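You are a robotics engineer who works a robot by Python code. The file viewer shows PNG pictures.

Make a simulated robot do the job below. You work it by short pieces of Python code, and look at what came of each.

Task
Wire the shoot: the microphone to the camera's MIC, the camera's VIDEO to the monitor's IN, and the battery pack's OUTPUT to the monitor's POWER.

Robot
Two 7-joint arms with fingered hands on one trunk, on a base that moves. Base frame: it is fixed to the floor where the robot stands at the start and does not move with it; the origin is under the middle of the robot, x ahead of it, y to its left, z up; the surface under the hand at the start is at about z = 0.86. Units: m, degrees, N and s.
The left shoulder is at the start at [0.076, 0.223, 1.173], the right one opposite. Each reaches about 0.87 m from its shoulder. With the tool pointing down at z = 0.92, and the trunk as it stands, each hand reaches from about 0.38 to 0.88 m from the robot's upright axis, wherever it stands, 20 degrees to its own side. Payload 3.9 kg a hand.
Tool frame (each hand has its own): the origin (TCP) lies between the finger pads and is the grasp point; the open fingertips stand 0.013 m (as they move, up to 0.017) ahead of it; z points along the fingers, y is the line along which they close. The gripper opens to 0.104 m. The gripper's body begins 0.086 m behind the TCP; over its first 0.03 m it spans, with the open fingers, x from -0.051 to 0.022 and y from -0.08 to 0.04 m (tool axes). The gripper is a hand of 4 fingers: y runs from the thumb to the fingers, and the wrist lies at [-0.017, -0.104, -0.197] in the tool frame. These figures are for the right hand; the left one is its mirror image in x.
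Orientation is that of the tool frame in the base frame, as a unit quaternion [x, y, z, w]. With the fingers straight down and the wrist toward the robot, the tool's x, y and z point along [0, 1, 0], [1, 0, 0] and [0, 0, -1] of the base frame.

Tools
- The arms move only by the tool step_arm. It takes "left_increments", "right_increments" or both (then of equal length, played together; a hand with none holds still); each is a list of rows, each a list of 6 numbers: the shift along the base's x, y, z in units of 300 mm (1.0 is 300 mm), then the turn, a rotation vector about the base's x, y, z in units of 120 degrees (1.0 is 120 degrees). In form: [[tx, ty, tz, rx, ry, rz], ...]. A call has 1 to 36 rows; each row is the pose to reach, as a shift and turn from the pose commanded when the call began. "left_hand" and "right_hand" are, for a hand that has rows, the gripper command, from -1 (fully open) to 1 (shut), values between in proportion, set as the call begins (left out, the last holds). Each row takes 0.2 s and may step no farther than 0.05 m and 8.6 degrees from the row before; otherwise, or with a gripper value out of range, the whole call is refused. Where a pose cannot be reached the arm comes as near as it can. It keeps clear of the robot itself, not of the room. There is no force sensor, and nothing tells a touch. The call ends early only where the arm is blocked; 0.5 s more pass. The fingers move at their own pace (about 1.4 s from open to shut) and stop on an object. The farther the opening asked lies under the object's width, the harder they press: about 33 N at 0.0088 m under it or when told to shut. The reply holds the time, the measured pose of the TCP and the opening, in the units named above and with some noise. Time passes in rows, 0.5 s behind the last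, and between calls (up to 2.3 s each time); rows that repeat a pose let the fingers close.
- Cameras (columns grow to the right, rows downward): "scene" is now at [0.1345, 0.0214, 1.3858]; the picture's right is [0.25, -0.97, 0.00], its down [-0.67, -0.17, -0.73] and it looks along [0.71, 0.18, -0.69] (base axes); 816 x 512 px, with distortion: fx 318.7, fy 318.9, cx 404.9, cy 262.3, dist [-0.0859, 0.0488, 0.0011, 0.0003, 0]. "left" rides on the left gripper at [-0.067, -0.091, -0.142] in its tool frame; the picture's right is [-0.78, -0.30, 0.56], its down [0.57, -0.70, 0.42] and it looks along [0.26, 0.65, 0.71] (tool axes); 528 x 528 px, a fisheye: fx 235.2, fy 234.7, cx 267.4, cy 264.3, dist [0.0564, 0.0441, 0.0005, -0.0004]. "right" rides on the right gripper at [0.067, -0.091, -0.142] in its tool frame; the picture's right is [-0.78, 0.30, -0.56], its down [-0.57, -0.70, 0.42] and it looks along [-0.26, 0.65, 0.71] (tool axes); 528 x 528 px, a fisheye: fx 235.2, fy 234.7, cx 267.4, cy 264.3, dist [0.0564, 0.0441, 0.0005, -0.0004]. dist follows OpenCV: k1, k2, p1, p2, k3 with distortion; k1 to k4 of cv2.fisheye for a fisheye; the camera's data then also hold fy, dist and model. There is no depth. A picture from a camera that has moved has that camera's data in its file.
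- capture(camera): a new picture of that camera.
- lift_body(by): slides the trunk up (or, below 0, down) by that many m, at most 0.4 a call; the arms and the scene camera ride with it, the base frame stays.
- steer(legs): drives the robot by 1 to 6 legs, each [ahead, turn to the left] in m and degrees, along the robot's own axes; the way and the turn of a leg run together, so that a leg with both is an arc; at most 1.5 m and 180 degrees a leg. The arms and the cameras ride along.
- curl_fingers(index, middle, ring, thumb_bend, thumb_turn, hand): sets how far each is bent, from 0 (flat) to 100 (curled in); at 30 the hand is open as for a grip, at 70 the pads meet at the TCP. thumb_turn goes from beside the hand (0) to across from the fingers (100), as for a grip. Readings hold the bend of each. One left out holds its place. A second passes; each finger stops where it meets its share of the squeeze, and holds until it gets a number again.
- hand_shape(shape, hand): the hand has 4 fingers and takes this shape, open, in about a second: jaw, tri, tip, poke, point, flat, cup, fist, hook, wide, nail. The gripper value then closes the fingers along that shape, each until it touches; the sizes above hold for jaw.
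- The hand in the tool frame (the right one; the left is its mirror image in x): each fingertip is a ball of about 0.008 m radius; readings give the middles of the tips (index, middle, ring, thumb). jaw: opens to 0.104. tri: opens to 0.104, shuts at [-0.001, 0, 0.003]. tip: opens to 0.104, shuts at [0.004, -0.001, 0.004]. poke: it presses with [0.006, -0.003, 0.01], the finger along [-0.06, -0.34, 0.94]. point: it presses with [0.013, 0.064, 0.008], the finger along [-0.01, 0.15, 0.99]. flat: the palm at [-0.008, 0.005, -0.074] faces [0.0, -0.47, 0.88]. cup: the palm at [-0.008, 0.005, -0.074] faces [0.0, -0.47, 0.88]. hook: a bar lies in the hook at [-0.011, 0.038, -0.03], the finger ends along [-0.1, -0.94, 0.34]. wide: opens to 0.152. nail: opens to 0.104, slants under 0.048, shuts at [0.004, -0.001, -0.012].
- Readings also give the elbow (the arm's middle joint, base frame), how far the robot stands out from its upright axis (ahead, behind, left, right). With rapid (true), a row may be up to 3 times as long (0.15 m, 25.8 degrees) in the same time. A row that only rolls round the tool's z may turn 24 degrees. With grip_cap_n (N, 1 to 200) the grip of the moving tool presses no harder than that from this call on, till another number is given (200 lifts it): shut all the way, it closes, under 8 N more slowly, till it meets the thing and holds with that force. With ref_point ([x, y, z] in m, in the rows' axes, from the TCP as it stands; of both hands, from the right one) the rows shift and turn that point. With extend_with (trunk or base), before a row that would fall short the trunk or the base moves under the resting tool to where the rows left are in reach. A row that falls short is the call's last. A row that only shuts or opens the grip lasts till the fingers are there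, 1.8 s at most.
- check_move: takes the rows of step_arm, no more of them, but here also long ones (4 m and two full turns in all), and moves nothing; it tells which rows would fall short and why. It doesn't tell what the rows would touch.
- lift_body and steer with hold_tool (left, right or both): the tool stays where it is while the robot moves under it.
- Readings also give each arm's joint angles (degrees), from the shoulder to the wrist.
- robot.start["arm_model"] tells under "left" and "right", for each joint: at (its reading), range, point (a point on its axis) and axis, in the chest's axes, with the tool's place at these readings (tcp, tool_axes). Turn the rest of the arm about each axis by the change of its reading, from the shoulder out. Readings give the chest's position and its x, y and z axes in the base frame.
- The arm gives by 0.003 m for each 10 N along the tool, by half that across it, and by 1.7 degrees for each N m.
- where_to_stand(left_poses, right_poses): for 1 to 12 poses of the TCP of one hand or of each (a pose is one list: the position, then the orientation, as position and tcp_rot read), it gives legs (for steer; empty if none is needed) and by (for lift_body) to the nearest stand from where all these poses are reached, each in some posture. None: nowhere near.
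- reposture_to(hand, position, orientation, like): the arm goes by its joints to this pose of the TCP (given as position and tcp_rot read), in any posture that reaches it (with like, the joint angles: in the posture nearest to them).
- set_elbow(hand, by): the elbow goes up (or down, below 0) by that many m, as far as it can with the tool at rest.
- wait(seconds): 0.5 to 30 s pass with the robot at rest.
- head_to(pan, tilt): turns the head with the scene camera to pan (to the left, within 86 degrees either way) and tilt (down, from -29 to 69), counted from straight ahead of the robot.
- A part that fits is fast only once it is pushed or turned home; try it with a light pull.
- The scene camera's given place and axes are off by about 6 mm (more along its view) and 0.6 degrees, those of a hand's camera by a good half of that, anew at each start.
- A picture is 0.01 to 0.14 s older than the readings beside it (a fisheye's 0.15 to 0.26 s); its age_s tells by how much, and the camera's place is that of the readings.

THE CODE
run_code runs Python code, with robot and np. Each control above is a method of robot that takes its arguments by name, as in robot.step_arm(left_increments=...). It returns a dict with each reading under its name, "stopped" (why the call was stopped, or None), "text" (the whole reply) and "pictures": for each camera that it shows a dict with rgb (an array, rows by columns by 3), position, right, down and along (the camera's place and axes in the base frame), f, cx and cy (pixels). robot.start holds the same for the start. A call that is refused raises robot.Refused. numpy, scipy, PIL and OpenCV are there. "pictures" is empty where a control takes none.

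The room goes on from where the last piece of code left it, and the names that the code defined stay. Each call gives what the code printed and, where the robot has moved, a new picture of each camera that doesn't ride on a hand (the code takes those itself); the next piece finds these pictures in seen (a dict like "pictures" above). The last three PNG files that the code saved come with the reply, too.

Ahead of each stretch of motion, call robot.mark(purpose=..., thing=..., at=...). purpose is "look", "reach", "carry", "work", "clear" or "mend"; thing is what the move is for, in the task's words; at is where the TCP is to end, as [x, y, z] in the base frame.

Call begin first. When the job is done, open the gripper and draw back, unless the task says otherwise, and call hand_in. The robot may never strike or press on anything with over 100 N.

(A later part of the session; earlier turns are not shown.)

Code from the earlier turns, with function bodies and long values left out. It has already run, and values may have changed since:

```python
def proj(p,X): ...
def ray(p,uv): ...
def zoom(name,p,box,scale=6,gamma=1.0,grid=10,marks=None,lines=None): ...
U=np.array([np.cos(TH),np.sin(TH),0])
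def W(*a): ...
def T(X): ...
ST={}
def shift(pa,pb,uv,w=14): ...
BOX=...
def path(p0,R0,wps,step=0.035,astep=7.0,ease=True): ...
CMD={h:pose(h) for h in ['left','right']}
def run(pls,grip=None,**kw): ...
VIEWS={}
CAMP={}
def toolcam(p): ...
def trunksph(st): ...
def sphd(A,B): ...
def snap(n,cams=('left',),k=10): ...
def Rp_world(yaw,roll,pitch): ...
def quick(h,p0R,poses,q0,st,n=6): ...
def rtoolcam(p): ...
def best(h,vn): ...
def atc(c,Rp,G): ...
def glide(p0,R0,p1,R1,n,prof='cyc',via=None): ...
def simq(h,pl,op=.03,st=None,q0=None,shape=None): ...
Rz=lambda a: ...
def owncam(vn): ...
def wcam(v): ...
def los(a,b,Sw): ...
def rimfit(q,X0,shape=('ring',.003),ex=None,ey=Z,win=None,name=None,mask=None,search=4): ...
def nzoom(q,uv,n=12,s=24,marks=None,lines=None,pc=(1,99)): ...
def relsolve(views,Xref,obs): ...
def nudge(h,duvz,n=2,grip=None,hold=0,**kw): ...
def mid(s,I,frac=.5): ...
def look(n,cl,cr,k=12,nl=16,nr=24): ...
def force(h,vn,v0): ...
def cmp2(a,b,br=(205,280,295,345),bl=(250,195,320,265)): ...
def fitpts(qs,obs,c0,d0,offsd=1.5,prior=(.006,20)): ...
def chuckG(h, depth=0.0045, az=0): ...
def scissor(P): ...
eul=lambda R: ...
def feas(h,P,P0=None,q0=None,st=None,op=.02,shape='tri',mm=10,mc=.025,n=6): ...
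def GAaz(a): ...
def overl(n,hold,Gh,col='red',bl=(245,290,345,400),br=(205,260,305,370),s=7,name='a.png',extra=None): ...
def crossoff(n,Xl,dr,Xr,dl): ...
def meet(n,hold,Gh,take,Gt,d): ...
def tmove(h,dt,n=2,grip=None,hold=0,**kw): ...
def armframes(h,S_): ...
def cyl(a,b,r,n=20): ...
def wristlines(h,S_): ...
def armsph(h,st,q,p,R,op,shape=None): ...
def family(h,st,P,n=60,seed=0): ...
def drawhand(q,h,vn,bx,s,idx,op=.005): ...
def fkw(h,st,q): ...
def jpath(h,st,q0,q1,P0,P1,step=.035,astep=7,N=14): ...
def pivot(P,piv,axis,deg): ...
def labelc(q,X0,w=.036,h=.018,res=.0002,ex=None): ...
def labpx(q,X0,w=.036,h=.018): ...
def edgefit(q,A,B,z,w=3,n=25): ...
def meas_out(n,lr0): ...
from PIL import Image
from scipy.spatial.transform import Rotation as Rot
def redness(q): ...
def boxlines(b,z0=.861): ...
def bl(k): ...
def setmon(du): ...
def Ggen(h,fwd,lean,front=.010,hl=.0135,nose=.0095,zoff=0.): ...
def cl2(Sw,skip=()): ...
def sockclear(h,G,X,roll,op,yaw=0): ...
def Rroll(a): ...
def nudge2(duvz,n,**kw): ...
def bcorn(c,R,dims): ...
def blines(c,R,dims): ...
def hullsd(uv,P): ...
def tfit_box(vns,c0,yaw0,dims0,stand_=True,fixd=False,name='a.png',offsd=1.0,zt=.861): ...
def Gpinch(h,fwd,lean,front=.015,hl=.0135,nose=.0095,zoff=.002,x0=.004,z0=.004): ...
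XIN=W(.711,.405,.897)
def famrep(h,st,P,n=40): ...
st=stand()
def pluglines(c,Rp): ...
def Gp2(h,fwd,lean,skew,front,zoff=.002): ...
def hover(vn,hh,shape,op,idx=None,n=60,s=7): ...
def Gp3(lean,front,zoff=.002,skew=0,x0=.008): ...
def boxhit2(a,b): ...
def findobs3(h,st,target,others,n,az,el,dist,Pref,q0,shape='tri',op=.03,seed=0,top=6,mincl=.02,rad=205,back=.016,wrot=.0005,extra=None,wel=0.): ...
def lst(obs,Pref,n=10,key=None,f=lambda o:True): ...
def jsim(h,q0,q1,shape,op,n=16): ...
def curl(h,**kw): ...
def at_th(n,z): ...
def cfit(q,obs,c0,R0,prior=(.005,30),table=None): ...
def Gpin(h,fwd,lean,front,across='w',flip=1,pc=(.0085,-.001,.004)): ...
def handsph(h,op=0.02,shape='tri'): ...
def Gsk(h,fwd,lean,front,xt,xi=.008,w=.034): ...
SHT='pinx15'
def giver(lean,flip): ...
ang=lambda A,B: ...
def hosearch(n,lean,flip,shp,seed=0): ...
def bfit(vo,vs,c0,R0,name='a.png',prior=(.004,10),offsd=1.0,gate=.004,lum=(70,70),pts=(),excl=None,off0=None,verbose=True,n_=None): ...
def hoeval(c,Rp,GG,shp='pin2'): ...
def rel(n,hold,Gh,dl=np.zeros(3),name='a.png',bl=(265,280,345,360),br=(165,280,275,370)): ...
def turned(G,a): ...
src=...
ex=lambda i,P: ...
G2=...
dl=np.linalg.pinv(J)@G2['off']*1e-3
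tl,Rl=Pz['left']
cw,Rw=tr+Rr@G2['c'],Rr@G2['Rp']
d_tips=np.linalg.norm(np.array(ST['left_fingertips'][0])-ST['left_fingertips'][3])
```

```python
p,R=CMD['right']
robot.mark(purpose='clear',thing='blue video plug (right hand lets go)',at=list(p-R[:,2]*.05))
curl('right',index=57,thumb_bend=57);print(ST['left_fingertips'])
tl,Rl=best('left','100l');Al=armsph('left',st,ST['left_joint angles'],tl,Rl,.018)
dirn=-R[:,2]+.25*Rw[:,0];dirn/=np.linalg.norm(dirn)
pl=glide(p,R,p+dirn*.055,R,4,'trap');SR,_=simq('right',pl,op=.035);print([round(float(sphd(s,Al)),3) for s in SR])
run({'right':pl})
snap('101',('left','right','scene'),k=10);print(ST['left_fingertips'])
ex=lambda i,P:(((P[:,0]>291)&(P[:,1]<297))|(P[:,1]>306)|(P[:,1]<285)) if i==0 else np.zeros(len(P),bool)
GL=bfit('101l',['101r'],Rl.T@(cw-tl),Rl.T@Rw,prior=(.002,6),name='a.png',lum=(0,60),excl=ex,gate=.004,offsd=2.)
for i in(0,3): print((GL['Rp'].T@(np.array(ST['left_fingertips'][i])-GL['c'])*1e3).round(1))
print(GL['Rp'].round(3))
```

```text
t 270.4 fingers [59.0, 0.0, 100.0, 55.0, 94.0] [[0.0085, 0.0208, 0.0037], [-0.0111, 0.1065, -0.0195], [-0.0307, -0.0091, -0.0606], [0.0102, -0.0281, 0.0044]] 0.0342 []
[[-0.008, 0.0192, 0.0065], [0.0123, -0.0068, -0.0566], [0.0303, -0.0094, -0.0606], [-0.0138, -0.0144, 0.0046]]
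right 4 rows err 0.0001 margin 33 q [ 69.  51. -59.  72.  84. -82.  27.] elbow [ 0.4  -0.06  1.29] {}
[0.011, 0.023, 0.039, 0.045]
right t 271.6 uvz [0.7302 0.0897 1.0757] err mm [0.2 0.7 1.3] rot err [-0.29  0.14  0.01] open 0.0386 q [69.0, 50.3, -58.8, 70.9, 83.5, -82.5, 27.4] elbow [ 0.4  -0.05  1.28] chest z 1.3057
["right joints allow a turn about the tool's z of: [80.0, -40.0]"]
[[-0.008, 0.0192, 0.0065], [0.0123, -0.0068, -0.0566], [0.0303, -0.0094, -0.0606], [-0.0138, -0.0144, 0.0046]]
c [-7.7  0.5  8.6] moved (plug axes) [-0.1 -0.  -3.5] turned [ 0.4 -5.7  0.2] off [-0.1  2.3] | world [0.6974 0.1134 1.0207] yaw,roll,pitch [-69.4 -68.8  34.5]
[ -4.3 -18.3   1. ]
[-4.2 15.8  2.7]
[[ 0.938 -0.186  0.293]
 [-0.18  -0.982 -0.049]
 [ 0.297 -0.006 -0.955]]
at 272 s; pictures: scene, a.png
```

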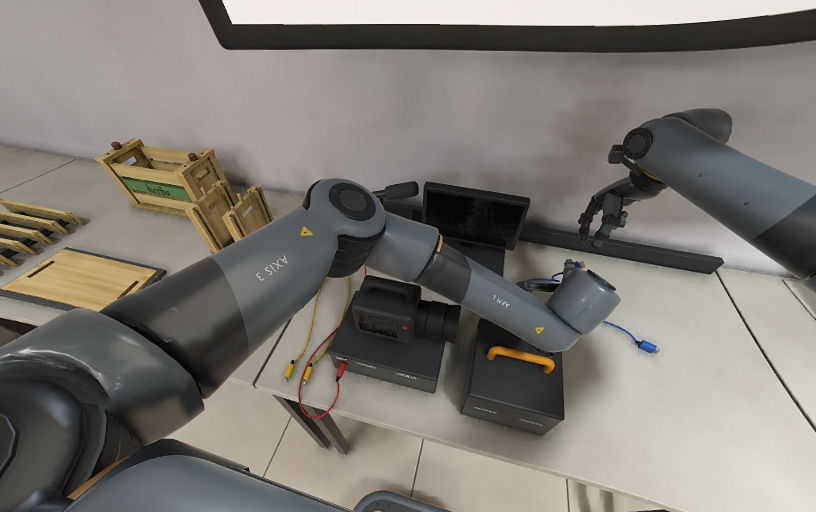

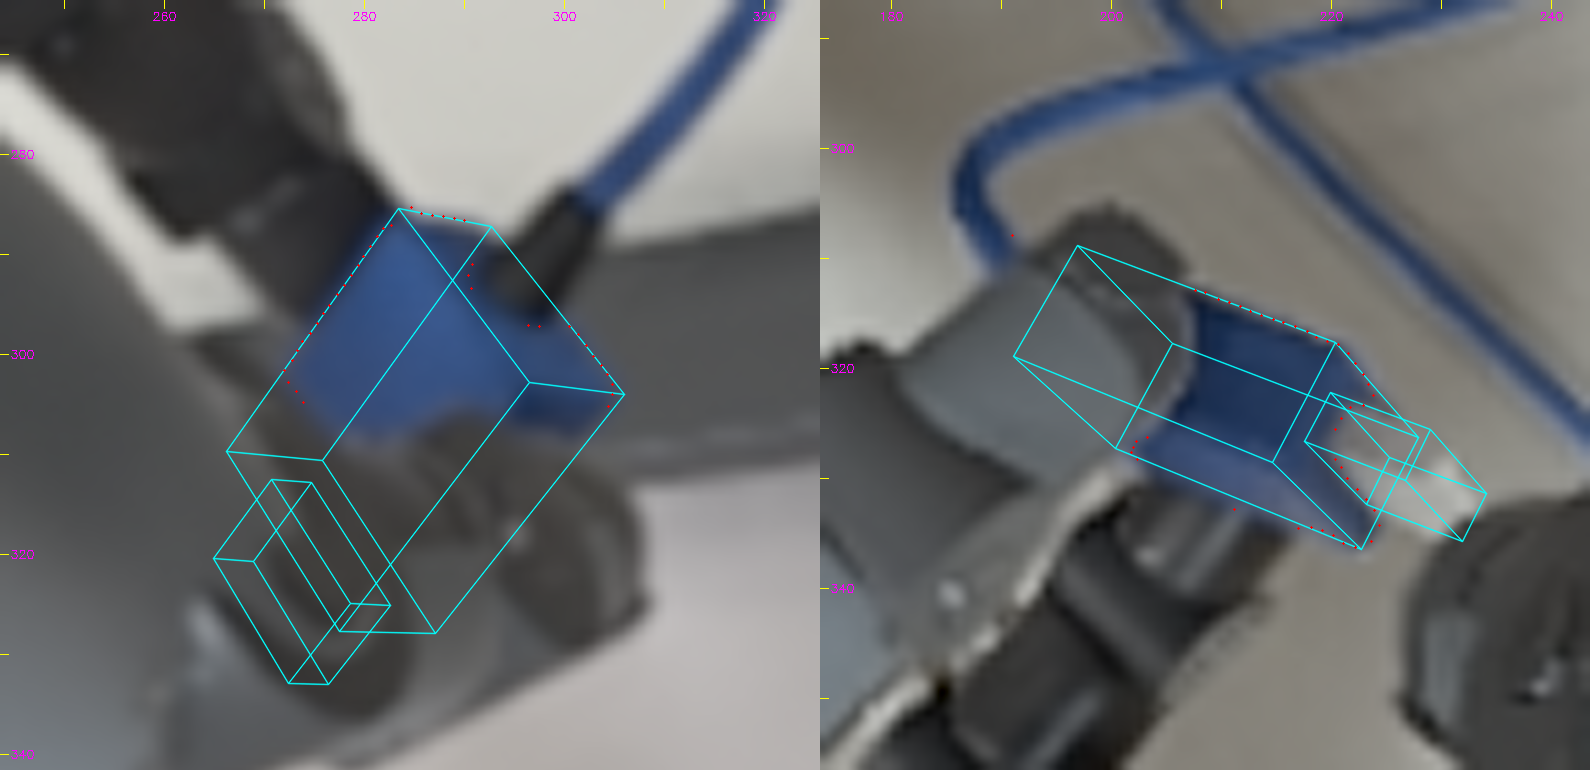

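```python
PINL=atc(XIN-(.0132+.013)*U,Rp_world(0,0,0),GL)
qINL,e,m=quick('left',CMD['left'],[PINL],ST['left_joint angles'],st,12);print(qINL.round(),e,m)
others=armsph('left',st,qINL,*PINL,.018,SHT);print({k:(round(float(v[0]),3),v[1]) for k,v in cl2(others).items() if v[0]<.03})
print('   ',''.join(' %3d'%a for a in np.arange(-100,101,10)))
for el in range(5,65,5):
    print('%3d'%el,''.join(' %3d'%(1e3*los(XIN+.16*W(-np.cos(a)*np.cos(np.radians(el)),np.sin(a)*np.cos(np.radians(el)),np.sin(np.radians(el))),XIN-.003*U,others)) for a in np.radians(np.arange(-100,101,10))))
Pr=CMD['right'];qr0=np.array(ST['right_joint angles'])
obsR=findobs3('right',st,XIN,others,2500,(-85,-50),(10,45),(.12,.3),Pr,qr0,shape='pin2',op=.04,top=0,back=.012,mincl=.022)
LR=lst(obsR,Pr,10)
```

```text
[ 64.  49. -80.  85. 106. -39. -72.] 4.2152093308774395e-05 37.651981796622955
{'cambody': (0.028, 27), 'mon': (0.012, 15)}
     -100 -90 -80 -70 -60 -50 -40 -30 -20 -10   0  10  20  30  40  50  60  70  80  90 100
  5   22  20  17  13   8   3  -1  -6  -2   3   8   4  -1  -7  -3   2   8  13  17  21  24
 10   22  20  17  13   8   3  -1  -6  -2   2   8   4  -1  -7  -3   2   7  13  17  21  23
 15   22  20  17  13   8   4  -1  -3  -1   3   8   4   0  -4  -2   2   8  13  17  21  23
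 20   22  20  17  13   9   2  -4  -5   0   4   9   5   1  -1  -2   0   6  12  17  21  23
 25   22  20  17  14   9   1  -5  -6   0   6  10   7   3  -2  -6  -2   4  11  17  21  23
 30   22  20  16  12   9   2  -5  -4   1   7  11   9   3  -3 -10  -3   3  10  16  21  23
 35   21  18  13   8   4   1  -8  -5   3   9  12  10   3  -2  -6  -2   3  10  16  21  24
 40   16  14  10   5   0  -1  -4  -6  -1   8  13  11   5   0  -5  -3   2  10  16  21  24
 45   11   8   7   3  -2  -5  -2  -7  -3   4  10  11   4  -3 -10  -8   0   7  15  21  24
 50    7   3   2   1  -4  -9  -3  -6 -10   1   3   2   4  -3 -10  -8  -1   6  13  20  24
 55    3  -1  -3   0  -2  -6  -6  -3  -5   0  -5  -5  -1  -6 -13  -8  -5   0   6  16  24
 60    0  -4  -8  -3   1  -4 -12  -6  -3  -6 -13 -14  -7 -14 -15 -17 -18 -11  -2   7  18
95 {'bat': 2628, 'mon': 3569, 'own': 8445, 'table': 3167, 'cambody': 272, 'lens': 587, 'others': 552, 'screen': 3268, 'cam': 1051, 'los': 517, 'camhandle': 5, 'bathandle': 97, 'arm': 25, 'mic': 7, 'ik': 16, 'boxlos': 1}
0 tcp [0.726 0.184 0.91 ] z [ 0.15  0.32 -0.93] x [-0.29  0.92  0.27] q [ 33.  49. -56.  91.  29. -25.  53.] D 0.290 az -63 el 29 [ 83. 199.] rot 43
1 tcp [0.732 0.344 1.009] z [ 0.53  0.71 -0.45] x [-0.82  0.3  -0.48] q [  33.   21.  -21.   70.  124.  -52. -118.] D 0.232 az -65 el 19 [124. 319.] rot 119
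2 tcp [0.728 0.344 1.019] z [ 0.38  0.84 -0.39] x [-0.9   0.23 -0.37] q [  39.   15.  -14.   55.  126.  -68. -117.] D 0.236 az -70 el 19 [122. 355.] rot 122
3 tcp [0.741 0.328 1.058] z [ 0.63  0.53 -0.57] x [-0.77  0.54 -0.36] q [ 39.  42. -58.  90.  27.  12.   8.] D 0.261 az -55 el 35 [ 78. 333.] rot 102
4 tcp [0.732 0.345 1.015] z [ 0.42  0.75 -0.51] x [-0.88  0.21 -0.42] q [  38.   21.  -22.   65.  123.  -58. -112.] D 0.244 az -69 el 23 [129. 331.] rot 118
5 tcp [0.715 0.3   0.982] z [ 0.38  0.19 -0.91] x [-0.9   0.3  -0.31] q [ 51.  48. -64.  96.  75. -26. -31.] D 0.290 az -57 el 35 [202. 256.] rot 87
6 tcp [0.711 0.352 1.027] z [ 0.16  0.66 -0.73] x [-0.99  0.08 -0.14] q [ 44.  27. -31.  70. 117. -57. -82.] D 0.279 az -68 el 36 [172. 365.] rot 105
7 tcp [0.728 0.316 1.015] z [ 0.32  0.88 -0.36] x [-0.93  0.2  -0.32] q [  43.   15.   -9.   43.  127.  -79. -118.] D 0.260 az -74 el 15 [128. 352.] rot 123
8 tcp [0.707 0.308 0.992] z [ 0.07  0.8  -0.59] x [-0.96  0.22  0.17] q [ 37.  24. -21.  62. 124. -61. -80.] D 0.293 az -67 el 24 [199. 354.] rot 97
9 tcp [0.561 0.316 1.047] z [-0.85  0.42  0.33] x [0.39 0.06 0.92] q [ 43.  20. -32.  50. 136. -99.  14.] D 0.295 az -81 el 39 [439. 172.] rot 95
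at 272 s; pictures: none, as the robot has not moved
```

```python
def obseval(h,P,target,others,Pref,q0,shape,op,az,el,mincl=.025,wrot=.0009,back=.012,rad=210):
    p,R=P;C=p+R@CAMP[h];d=C-target;D=np.linalg.norm(d);dt=T(d)/D;a=np.degrees(np.arctan2(dt[1],-dt[0]));e=np.degrees(np.arcsin(dt[2]))
    tc=(toolcam if h=='left' else rtoolcam)(VIEWS['29'+h[0]]);tt=R.T@(target-p);uv=proj(tc,tt)[0];own=handsph(h,op,shape)[:-2];own=own[own[:,2]>-.16]
    q,em,mm=quick(h,Pref,[P],q0,st,4);As=armsph(h,st,q,p,R,op,shape);ce=min(v[0] for v in cl2(As).values());co=sphd(As,others);tg=target-.003*U
    pen=max(0,az[0]-a,a-az[1])*.01+max(0,el[0]-e,e-el[1])*.01+max(0,np.hypot(*(uv-[267,264]))-rad)*.005+10*max(0,.02-los(tc['position']+.03*(tt-tc['position'])/D,tt,own))+10*max(0,mincl-ce)+10*max(0,mincl-co)+100*em+.01*max(0,20-mm)+20*max(0,.003-los(C,tg,others))+20*max(0,.001-los(C,target-back*U,others))+boxhit2(C,tg)+10*max(0,.04-sphd(As[:-4],trunksph(st)))
    return D+wrot*ang(R,Pref[1])+pen,(D,a,e,uv.round(),round(ce,3),round(co,3),q.round(),round(ang(R,Pref[1])),round(pen,4))
def obsopt(h,P,*a,n=500,seed=0,**k):
    rs=np.random.RandomState(seed);b=obseval(h,P,*a,**k)
    for i in range(n):
        s=1 if i<n/2 else .4;P2=(P[0]+rs.randn(3)*.008*s,Rot.from_rotvec(rs.randn(3)*.06*s).as_matrix()@P[1]);e=obseval(h,P2,*a,**k)
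        if e[0]<b[0]: b,P=e,P2
    print('tcp',T(P[0]).round(3),'z',T(P[1][:,2]).round(2),'x',T(P[1][:,0]).round(2),b[1]);return P
POB=obsopt('right',(LR[0][1],LR[0][2]),XIN,others,Pr,qr0,'pin2',.04,(-75,-55),(20,36))
PA=atc(W(.66,.345,.955),Rp_world(0,0,0),GL)
p,R=CMD['left'];rv=Rot.from_matrix(PA[1]@R.T).as_rotvec()
pll=path(p,R,[(W(.675,.22,1.005),Rot.from_rotvec(rv*.55).as_matrix()@R),PA],step=.03,astep=7.5)
p,R=CMD['right'];plr=path(p,R,[POB],step=.03);nd=len(pll)-len(plr)+2;plr=[(p,R)]*nd+plr;pll+=[pll[-1]]*(len(plr)-len(pll))
SL,_=simq('left',pll,op=.018);SR,_=simq('right',plr,op=.04);print([round(float(sphd(a,b)),3) for a,b in zip(SL,SR)]);print([round(float(min(v[0] for v in cl2(s).values())),3) for s in SL])
tt=PA[1].T@(XIN-PA[0]);tc=owncam('101l');print(proj(tc,tt),los(tc['position']+.03*(tt-tc['position'])/.2,tt,handsph('left',.018,SHT)[:24]))
```

```text
tcp [0.707 0.19  0.898] z [-0.08  0.26 -0.96] x [-0.13  0.96  0.27] (np.float64(0.27214862674810314), np.float64(-65.51456630131207), np.float64(36.007402112176756), array([ 75., 178.]), np.float64(0.025), np.float64(0.16), array([ 43.,  49., -64.,  91.,  44., -40.,  56.]), 27, np.float64(0.0002))
left 16 rows err 0.0000 margin 34 q [ 65.  48. -75.  96.  93. -43. -54.] elbow [0.4  0.69 1.25] {}
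right 16 rows err 0.0000 margin 33 q [ 43.  49. -64.  90.  45. -40.  55.] elbow [ 0.34 -0.08  1.17] {}
[0.051, 0.05, 0.051, 0.056, 0.065, 0.073, 0.084, 0.088, 0.088, 0.094, 0.107, 0.109, 0.105, 0.095, 0.086, 0.082]
[0.049, 0.049, 0.052, 0.055, 0.058, 0.062, 0.062, 0.063, 0.055, 0.043, 0.036, 0.033, 0.03, 0.029, 0.029, 0.029]
[[329.69420354 394.073445  ]] 0.03508087292992132
at 272 s; pictures: none, as the robot has not moved
```

```python
robot.mark(purpose='carry',thing='blue video plug to monitor IN',at=list(PINL[0]))
run({'left':pll,'right':plr},grip_cap_n=33)
snap('102',('left','right','scene'),k=10);print(ST['left_bend'],ST['left_fingertips'])
Image.fromarray(np.hstack([zoom(None,VIEWS['102l'],(220,240,430,450),4,.5),zoom(None,VIEWS['102r'],(10,100,220,310),4,.5)])).save('a.png')
```

```text
left t 275.1 uvz [0.6662 0.3432 0.9653] err mm [ 1.4 -0.9 -0.2] rot err [0.2  0.12 0.01] open 0.0194 q [65.1, 48.7, -74.8, 95.7, 92.8, -43.4, -53.5] elbow [0.4  0.69 1.25] chest z 1.303
right t 275.1 uvz [0.7078 0.1902 0.9003] err mm [ 0.7 -0.1  2.1] rot err [-0.02  0.17  0.08] open 0.0387 q [43.5, 48.8, -64.2, 90.5, 45.2, -40.6, 55.3] elbow [ 0.34 -0.08  1.17] chest z 1.303
["left joints allow a turn about the tool's z of: [150.0, -190.0]", "right joints allow a turn about the tool's z of: [120.0, -20.0]"]
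[61.0, 100.0, 100.0, 65.0, 90.0] [[-0.0082, 0.0171, 0.0057], [0.0123, -0.0068, -0.0566], [0.0303, -0.0094, -0.0606], [-0.0151, -0.0158, 0.0033]]
at 275 s; pictures: scene, a.png
```

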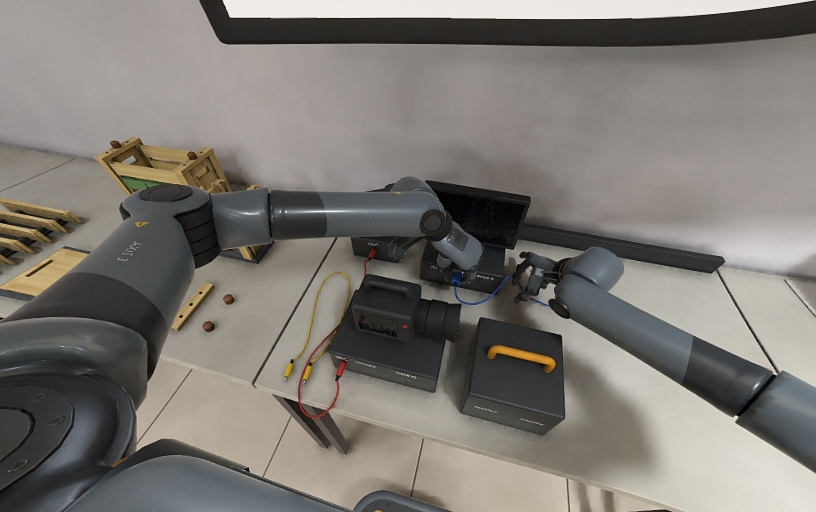

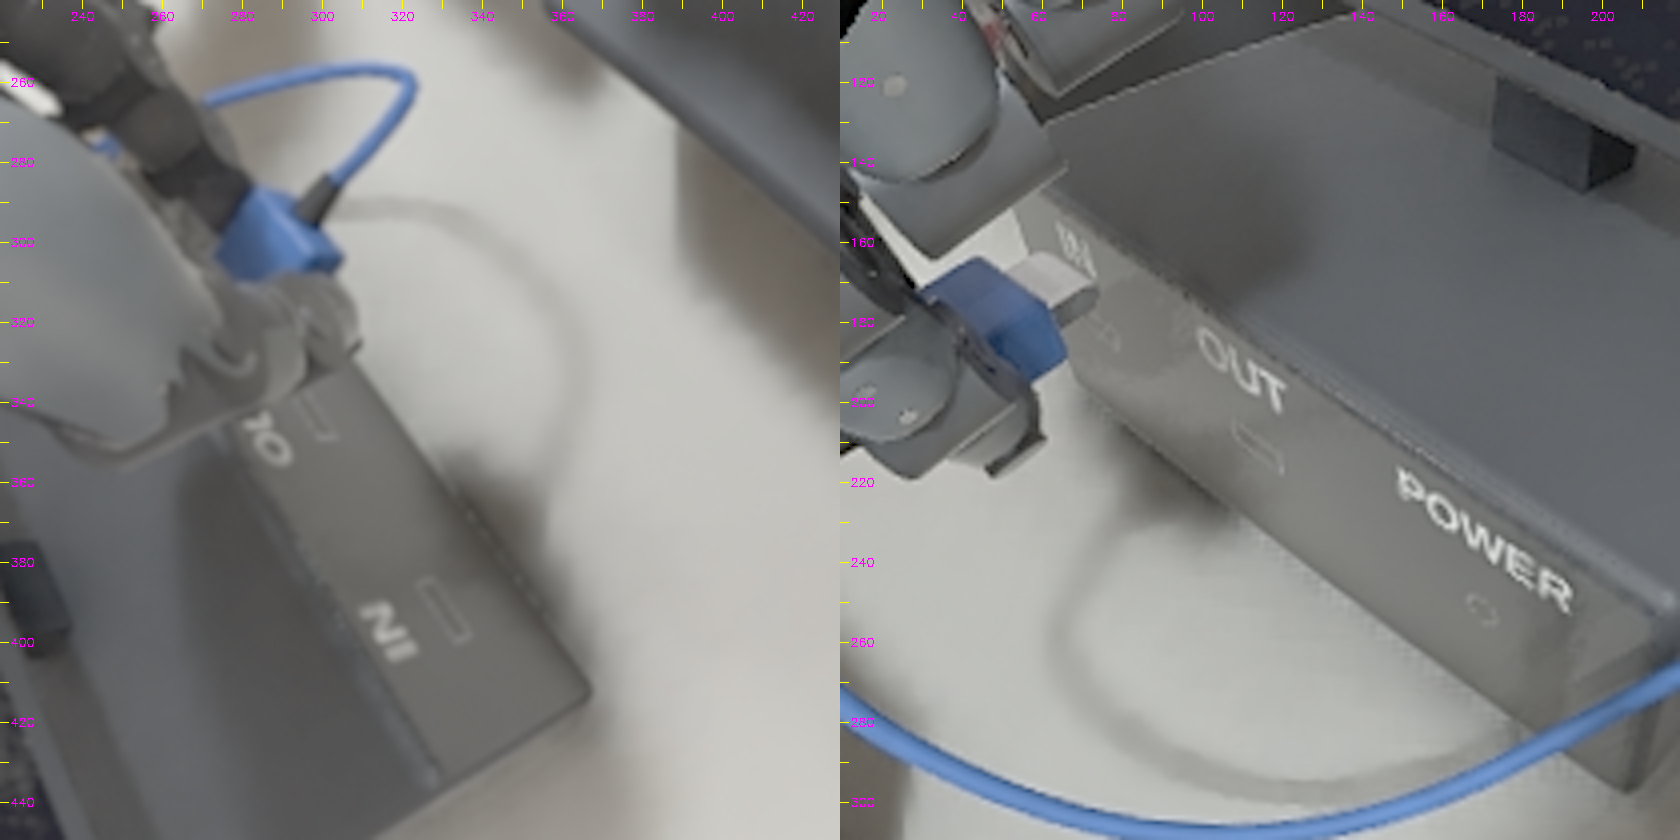

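```python
zoom('a.png',VIEWS['102s'],(430,220,660,380),6,.6);zoom('b.png',VIEWS['102r'],(0,0,528,528),2,.6);zoom('c.png',VIEWS['102l'],(0,0,528,528),2,.6);
```

```text
at 275 s; pictures: a.png, b.png, c.png
```

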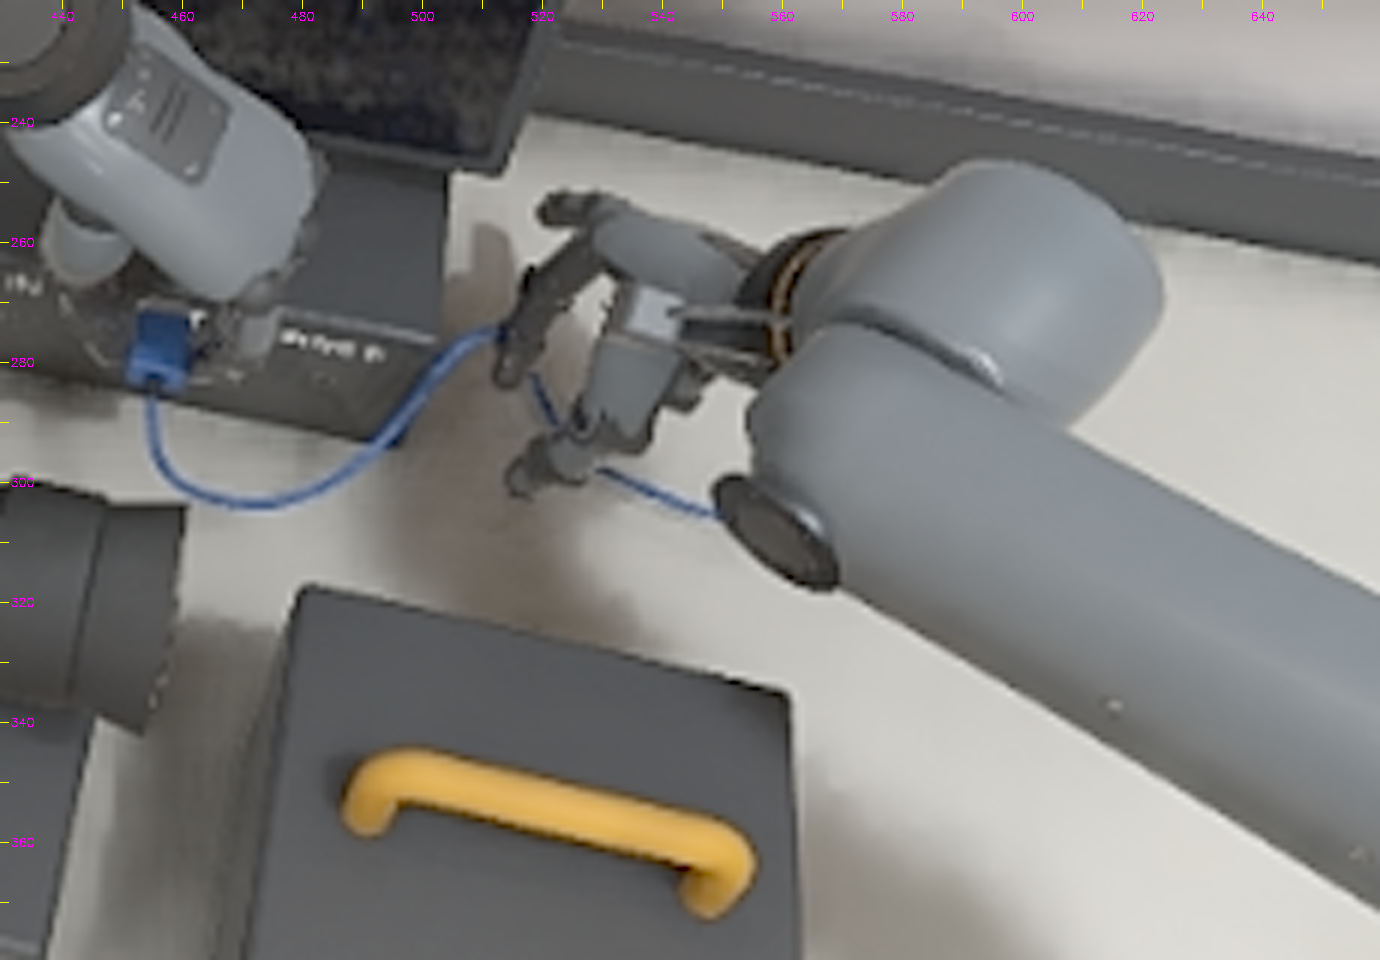

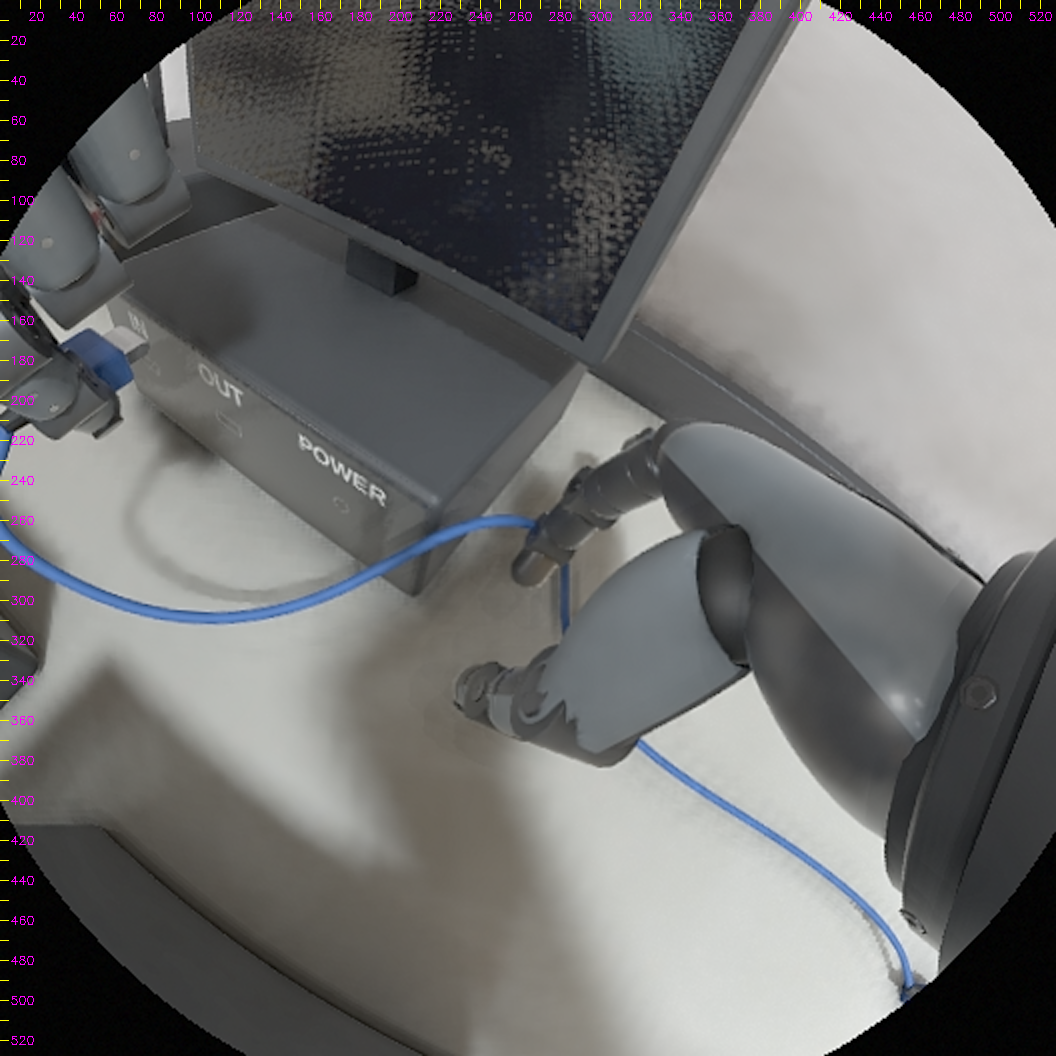

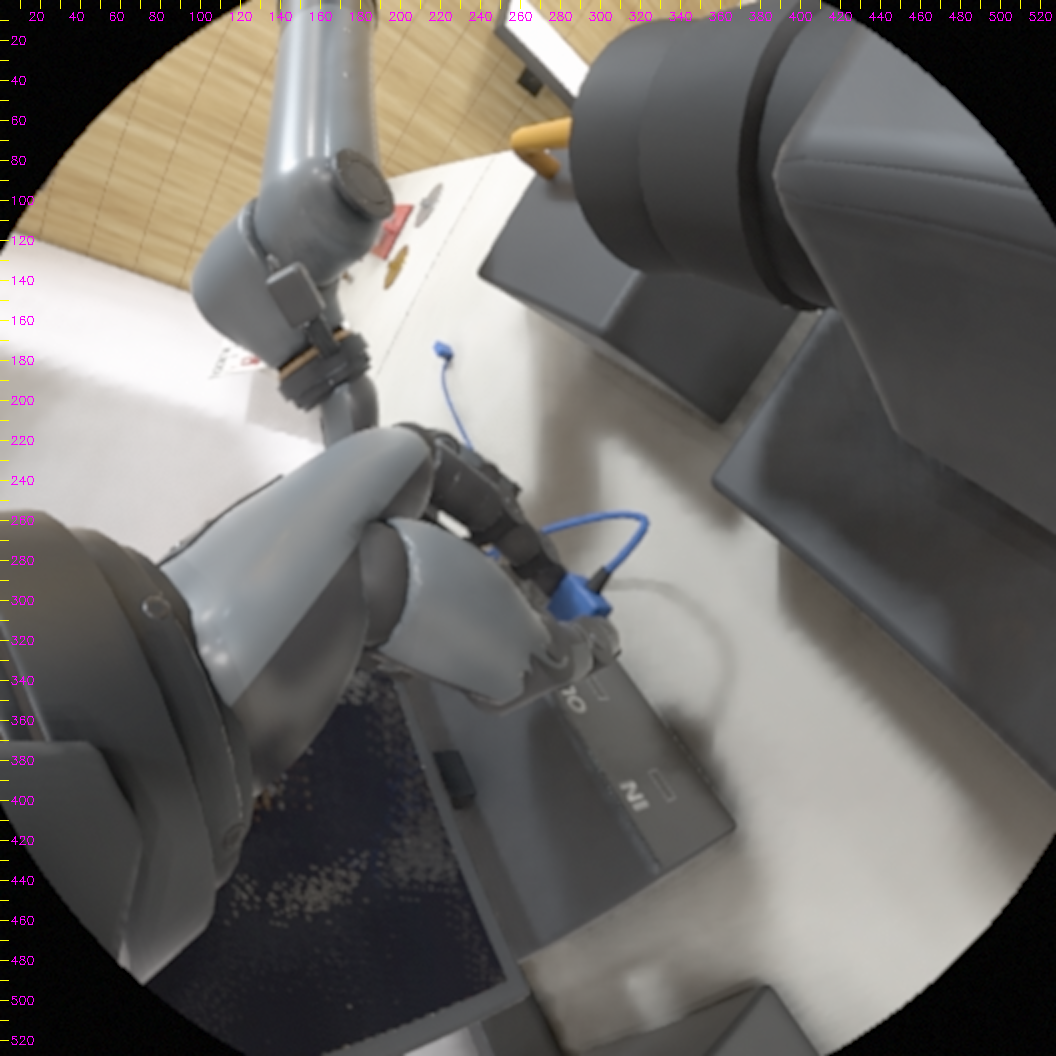

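```python
ql,qr,qs=wcam('102l'),wcam('102r'),wcam('84s')
def onface(q,uv,u=.711): 
    d=ray(q,np.array(uv,float)).reshape(3);s=(u-q['position']@U)/(d@U);return q['position']+s*d
for nm,q,uv in(('IN l',ql,(330.5,392)),('OUT l',ql,(298,343)),('OUT r',qr,(114,211)),('IN r',qr,(75,183)),('POW r',qr,(170,251.5)),('IN s',qs,(433.5,273)),('OUT s',qs,(457.5,278))):
    print(nm,T(onface(q,uv)).round(4))
RS=('rect',.0175,.007)
uIl=rimfit(ql,onface(ql,(330.5,392)),RS,search=1.5);uOr=rimfit(qr,onface(qr,(114,211)),RS,search=1.5);uPr=rimfit(qr,onface(qr,(170,251.5)),('ring',.004),search=1.5)
print(T(onface(ql,uIl)),T(onface(qr,uOr)),T(onface(qr,uPr)))
for q,A,B,z in((ql,W(.711,.36,.861),W(.711,.435,.861),.861),(qr,W(.711,.255,.861),W(.711,.40,.861),.861),(qs,W(.711,.245,.861),W(.711,.43,.861),.861)):
    X=edgefit(q,A,B,z,w=3.5);k=np.polyfit(X[:,1],X[:,0],1);print(q['cam'],'face u at v=.4 %.4f'%np.polyval(k,.4),'yaw %.2f'%np.degrees(-k[0]),'rms %.2f mm'%(1e3*np.std(X[:,0]-np.polyval(k,X[:,1]))))
ex=lambda i,P:(((P[:,0]>291)&(P[:,1]<297))|(P[:,1]>306)|(P[:,1]<285)) if i==0 else ((P[:,0]>50)&(P[:,1]<183))|((P[:,0]<53)&(P[:,1]>172))
GL=bfit('102l',['102r'],GL['c'],GL['Rp'],prior=(.002,6),name='a.png',lum=(0,60),excl=ex,gate=.004,offsd=3.)
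for i in(0,3): print((GL['Rp'].T@(np.array(ST['left_fingertips'][i])-GL['c'])*1e3).round(1))
Image.fromarray(np.hstack([nzoom(VIEWS['102l'],(328,394),n=20,s=20,pc=(5,97)),nzoom(VIEWS['102r'],(62,178),n=25,s=16,pc=(1,99))])).save('b.png')
```

```text
IN l [0.711  0.4033 0.8952]
OUT l [0.711  0.3416 0.8944]
OUT r [0.711  0.3479 0.892 ]
IN r [0.711  0.4097 0.8904]
POW r [0.711  0.2808 0.8913]
IN s [0.711  0.4045 0.8953]
OUT s [0.711  0.3437 0.8947]
left rim [330.48 391.86] off [-0.02 -0.14] blur 0.81 scale 0.95 amp 14.0 rms 1.40
right rim [113.74 211.12] off [-0.26  0.12] blur 0.41 scale 0.93 amp 15.7 rms 4.10
right rim [170.07 252.08] off [0.07 0.58] blur 0.52 scale 0.91 amp 20.3 rms 2.31
[0.711      0.40319593 0.89509545] [0.711      0.34838839 0.89155938] [0.711      0.28078054 0.89056757]
left face u at v=.4 0.7085 yaw -0.07 rms 1.78 mm
right face u at v=.4 0.7091 yaw -0.24 rms 1.09 mm
scene face u at v=.4 0.7088 yaw -0.13 rms 0.35 mm
c [-7.4  0.6 10.5] moved (plug axes) [ 0.8 -0.1 -1.7] turned [-0.9 -1.   1.9] off [-1.3  0.4] | world [0.6616 0.3444 0.9532] yaw,roll,pitch [1.9 0.8 1. ]
Traceback (most recent call last):
  File "code228", line 12, in <module>
    GL=bfit('102l',['102r'],GL['c'],GL['Rp'],prior=(.002,6),name='a.png',lum=(0,60),excl=ex,gate=.004,offsd=3.)
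  File "code2", line 57, in zoom
    img=cv2.resize(img,None,fx=scale,fy=scale,interpolation=cv2.INTER_CUBIC)
cv2.error: OpenCV(4.12.0) /io/opencv/modules/imgproc/src/resize.cpp:4208: error: (-215:Assertion failed) !ssize.empty() in function 'resize'
at 275 s; pictures: none, as the robot has not moved
```

```python
src=src.replace("bx=(u-n,v-n,u+n,v+n)","u=int(np.clip(u,n,q['rgb'].shape[1]-n));v=int(np.clip(v,n,q['rgb'].shape[0]-n));bx=(u-n,v-n,u+n,v+n)");exec(src)
GL=bfit('102l',['102r'],GL['c'],GL['Rp'],prior=(.002,6),name='a.png',lum=(0,60),excl=ex,gate=.004,offsd=3.)
for i in(0,3): print((GL['Rp'].T@(np.array(ST['left_fingertips'][i])-GL['c'])*1e3).round(1))
Image.fromarray(np.hstack([nzoom(VIEWS['102l'],(328,394),n=20,s=20,pc=(5,97)),nzoom(VIEWS['102r'],(62,178),n=25,s=16,pc=(1,99))])).save('b.png')
for q,uv in((ql,uIl),(qr,uOr),(qr,uPr),(ql,(298,343)),(qs,(433.5,273)),(qs,(457.5,278))): print(q['cam'],T(onface(q,uv,.7088)).round(4))
```

```text
c [-7.4  0.6 10.5] moved (plug axes) [ 0.8 -0.1 -1.7] turned [-0.9 -1.   1.9] off [-1.3  0.4] | world [0.6616 0.3444 0.9532] yaw,roll,pitch [1.9 0.8 1. ]
[ -5.6 -15.9   3.3]
[-5.7 17.7  5.8]
left [0.7088 0.4039 0.8983]
right [0.7088 0.3446 0.8958]
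right [0.7088 0.2788 0.8948]
left [0.7088 0.3433 0.8976]
scene [0.7088 0.4042 0.8979]
scene [0.7088 0.3437 0.8973]
at 275 s; pictures: a.png, b.png
```

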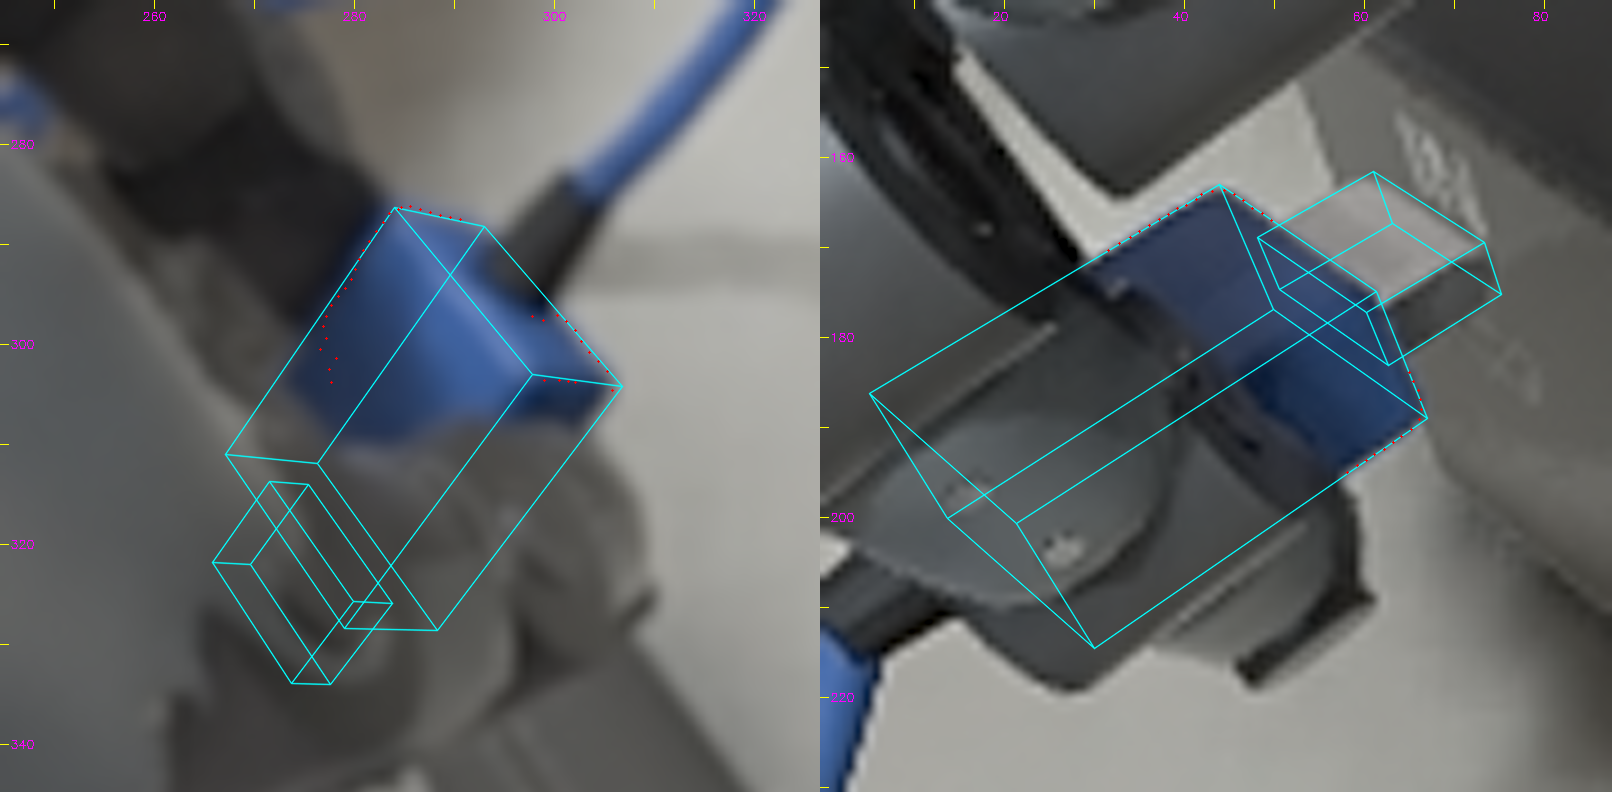

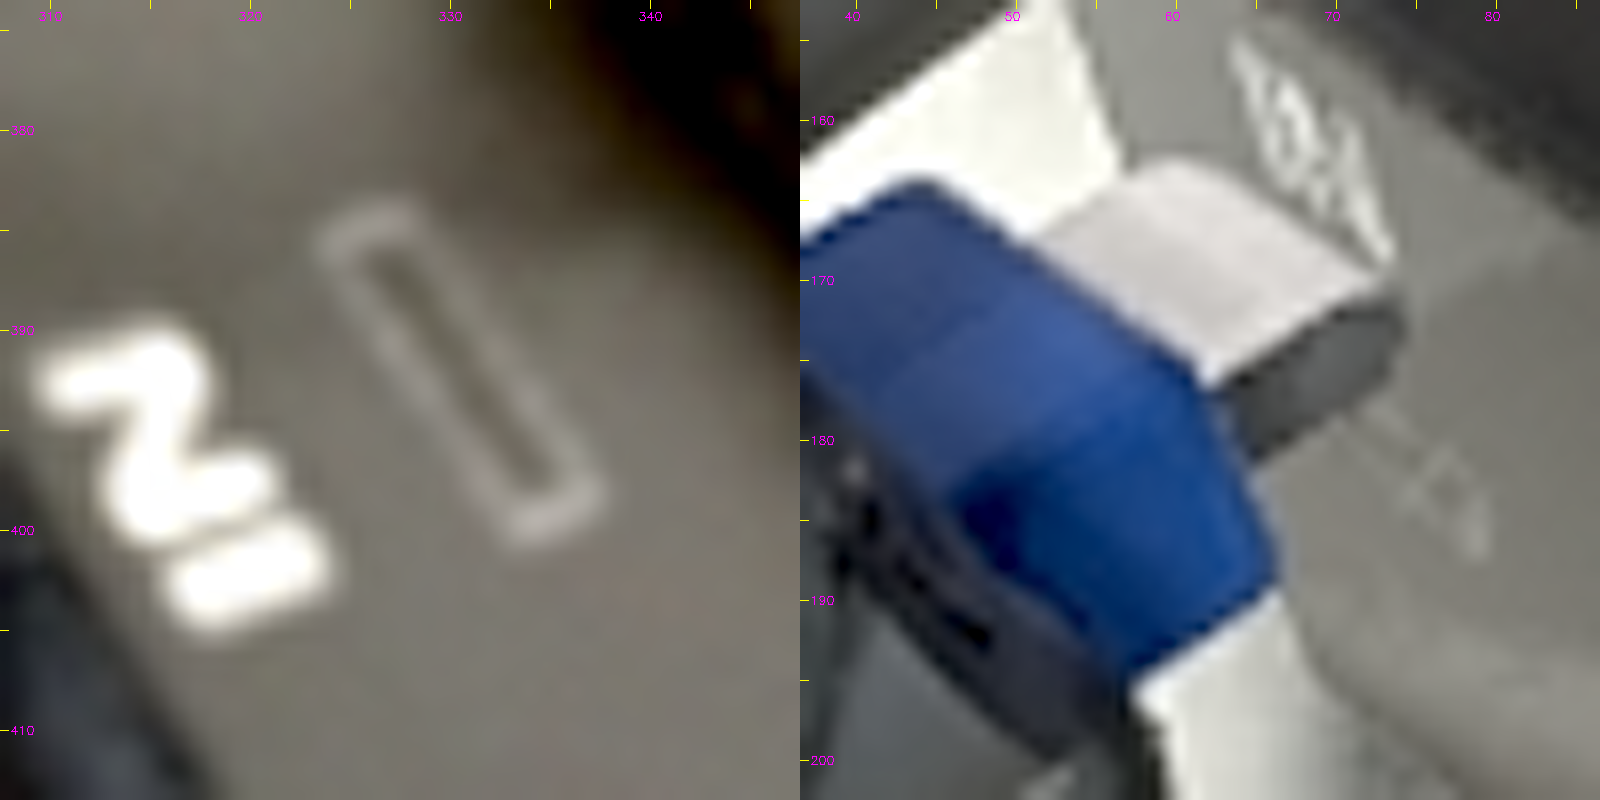

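```python
for k in('mon','screen'): BOX[k][0]-=.0022;BOX[k][1]-=.0022
XIN=W(.7088,.4039,.8978)
tl,Rl=best('left','102l');Ptg=atc(XIN-(.0132+.009+.0055)*U,Rp_world(0,0,0),GL)
p,R=CMD['left'];p1=p+(Ptg[0]-tl);R1=Ptg[1]@Rl.T@R
pl=path(p,R,[(p+(p1-p)*np.array(.6)-U*.006,Rot.from_rotvec(Rot.from_matrix(R1@R.T).as_rotvec()*.6).as_matrix()@R),(p1,R1)],step=.018)
SL,_=simq('left',pl,op=.018);print([round(float(min(v[0] for v in cl2(s).values())),3) for s in SL])
run({'left':pl})
snap('103',('left','right','scene'),k=10);print(ST['left_fingertips'])
ql,qr=wcam('103l'),wcam('103r')
A=zoom(None,ql,(250,270,360,380),7,.5,lines=[proj(ql,l) for l in blines(XIN,Rp_world(0,0,0),[0,.0165,.0066])+bl('mon')],grid=5);B=zoom(None,qr,(35,150,105,220),11,.5,grid=5)
Image.fromarray(np.hstack([A,B])).save('a.png')
```

```text
left 7 rows err 0.0001 margin 48 q [ 60.  47. -73.  84. 101. -46. -72.] elbow [0.39 0.69 1.23] {'cambody': (0.015, 3, 27), 'mon': (0.015, 6, 15)}
[0.025, 0.018, 0.015, 0.015, 0.02, 0.019, 0.015]
left t 277.0 uvz [0.6854 0.4059 0.9093] err mm [ 0.9  2.5 -0.7] rot err [ 0.06 -0.3   0.12] open 0.0168 q [60.0, 47.6, -72.9, 84.3, 101.3, -45.6, -72.1] elbow [0.4  0.69 1.23] chest z 1.3022
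["left joints allow a turn about the tool's z of: [140.0, -20.0]"]
[[-0.0082, 0.0171, 0.0057], [0.0123, -0.0068, -0.0566], [0.0303, -0.0094, -0.0606], [-0.0123, -0.0137, 0.003]]
at 280 s; pictures: scene, a.png
```

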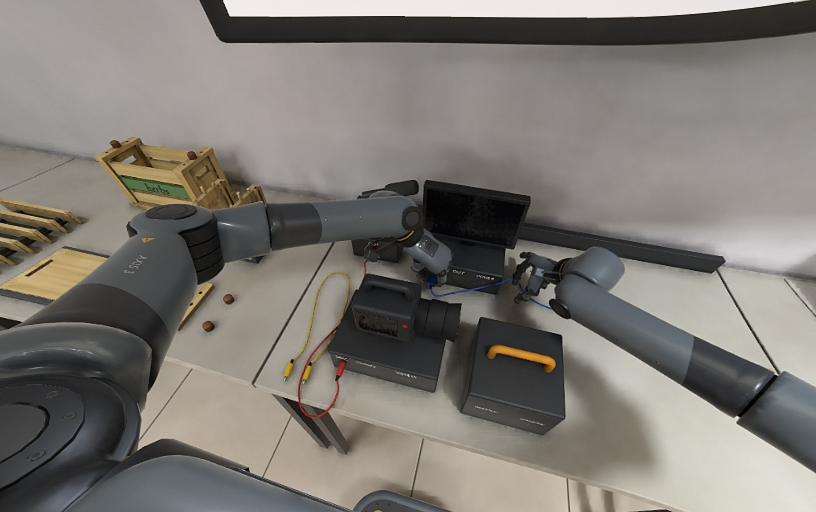

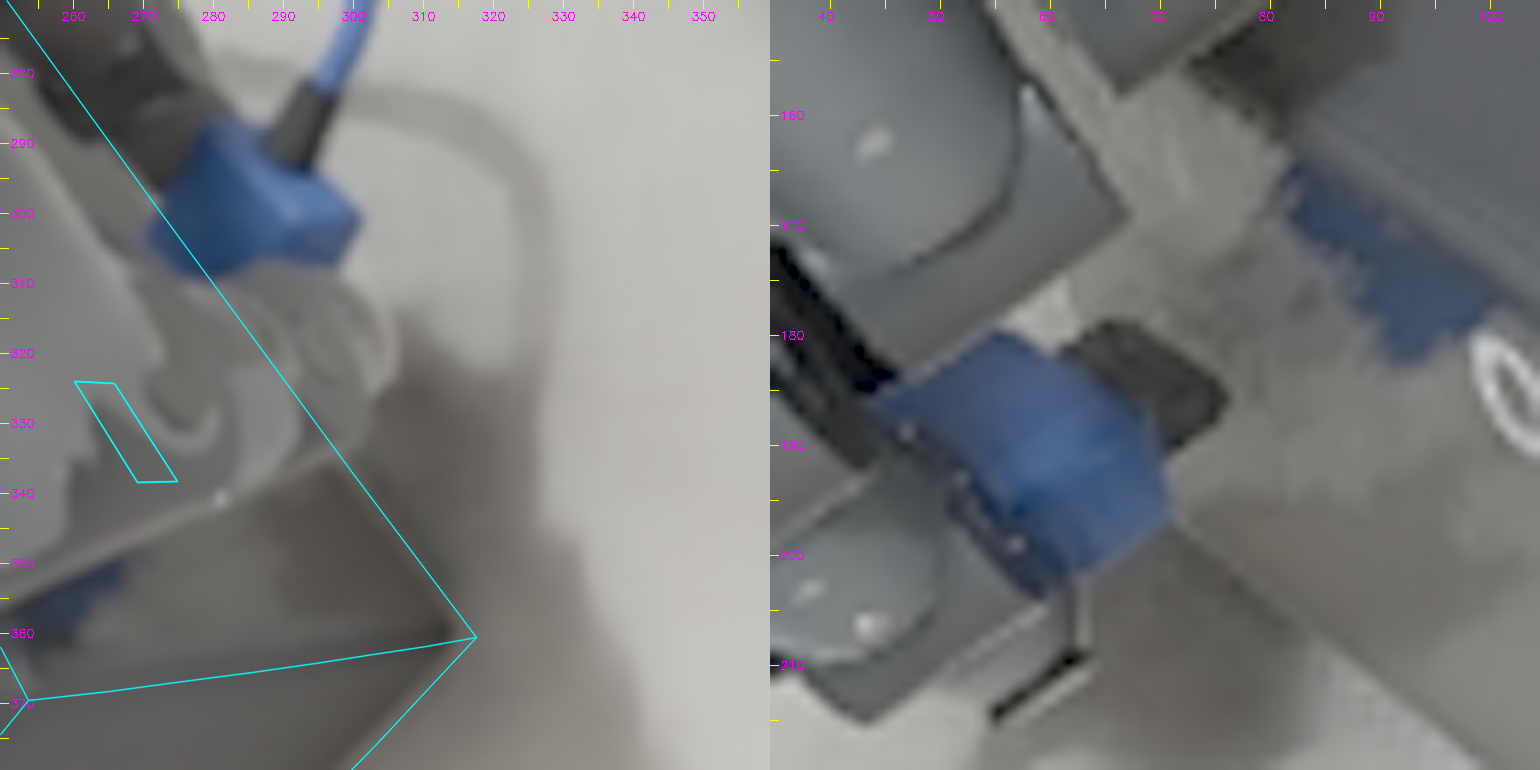

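```python
zoom('a.png',VIEWS['103s'],(410,220,640,380),6,.6);zoom('b.png',VIEWS['103r'],(0,100,528,528),2,.6)
Image.fromarray(np.hstack([nzoom(VIEWS['102r'],(260,290),n=50,s=8,pc=(0.5,99)),nzoom(VIEWS['103r'],(260,290),n=50,s=8,pc=(0.5,99))])).save('c.png')
```

```text
at 280 s; pictures: a.png, b.png, c.png
```

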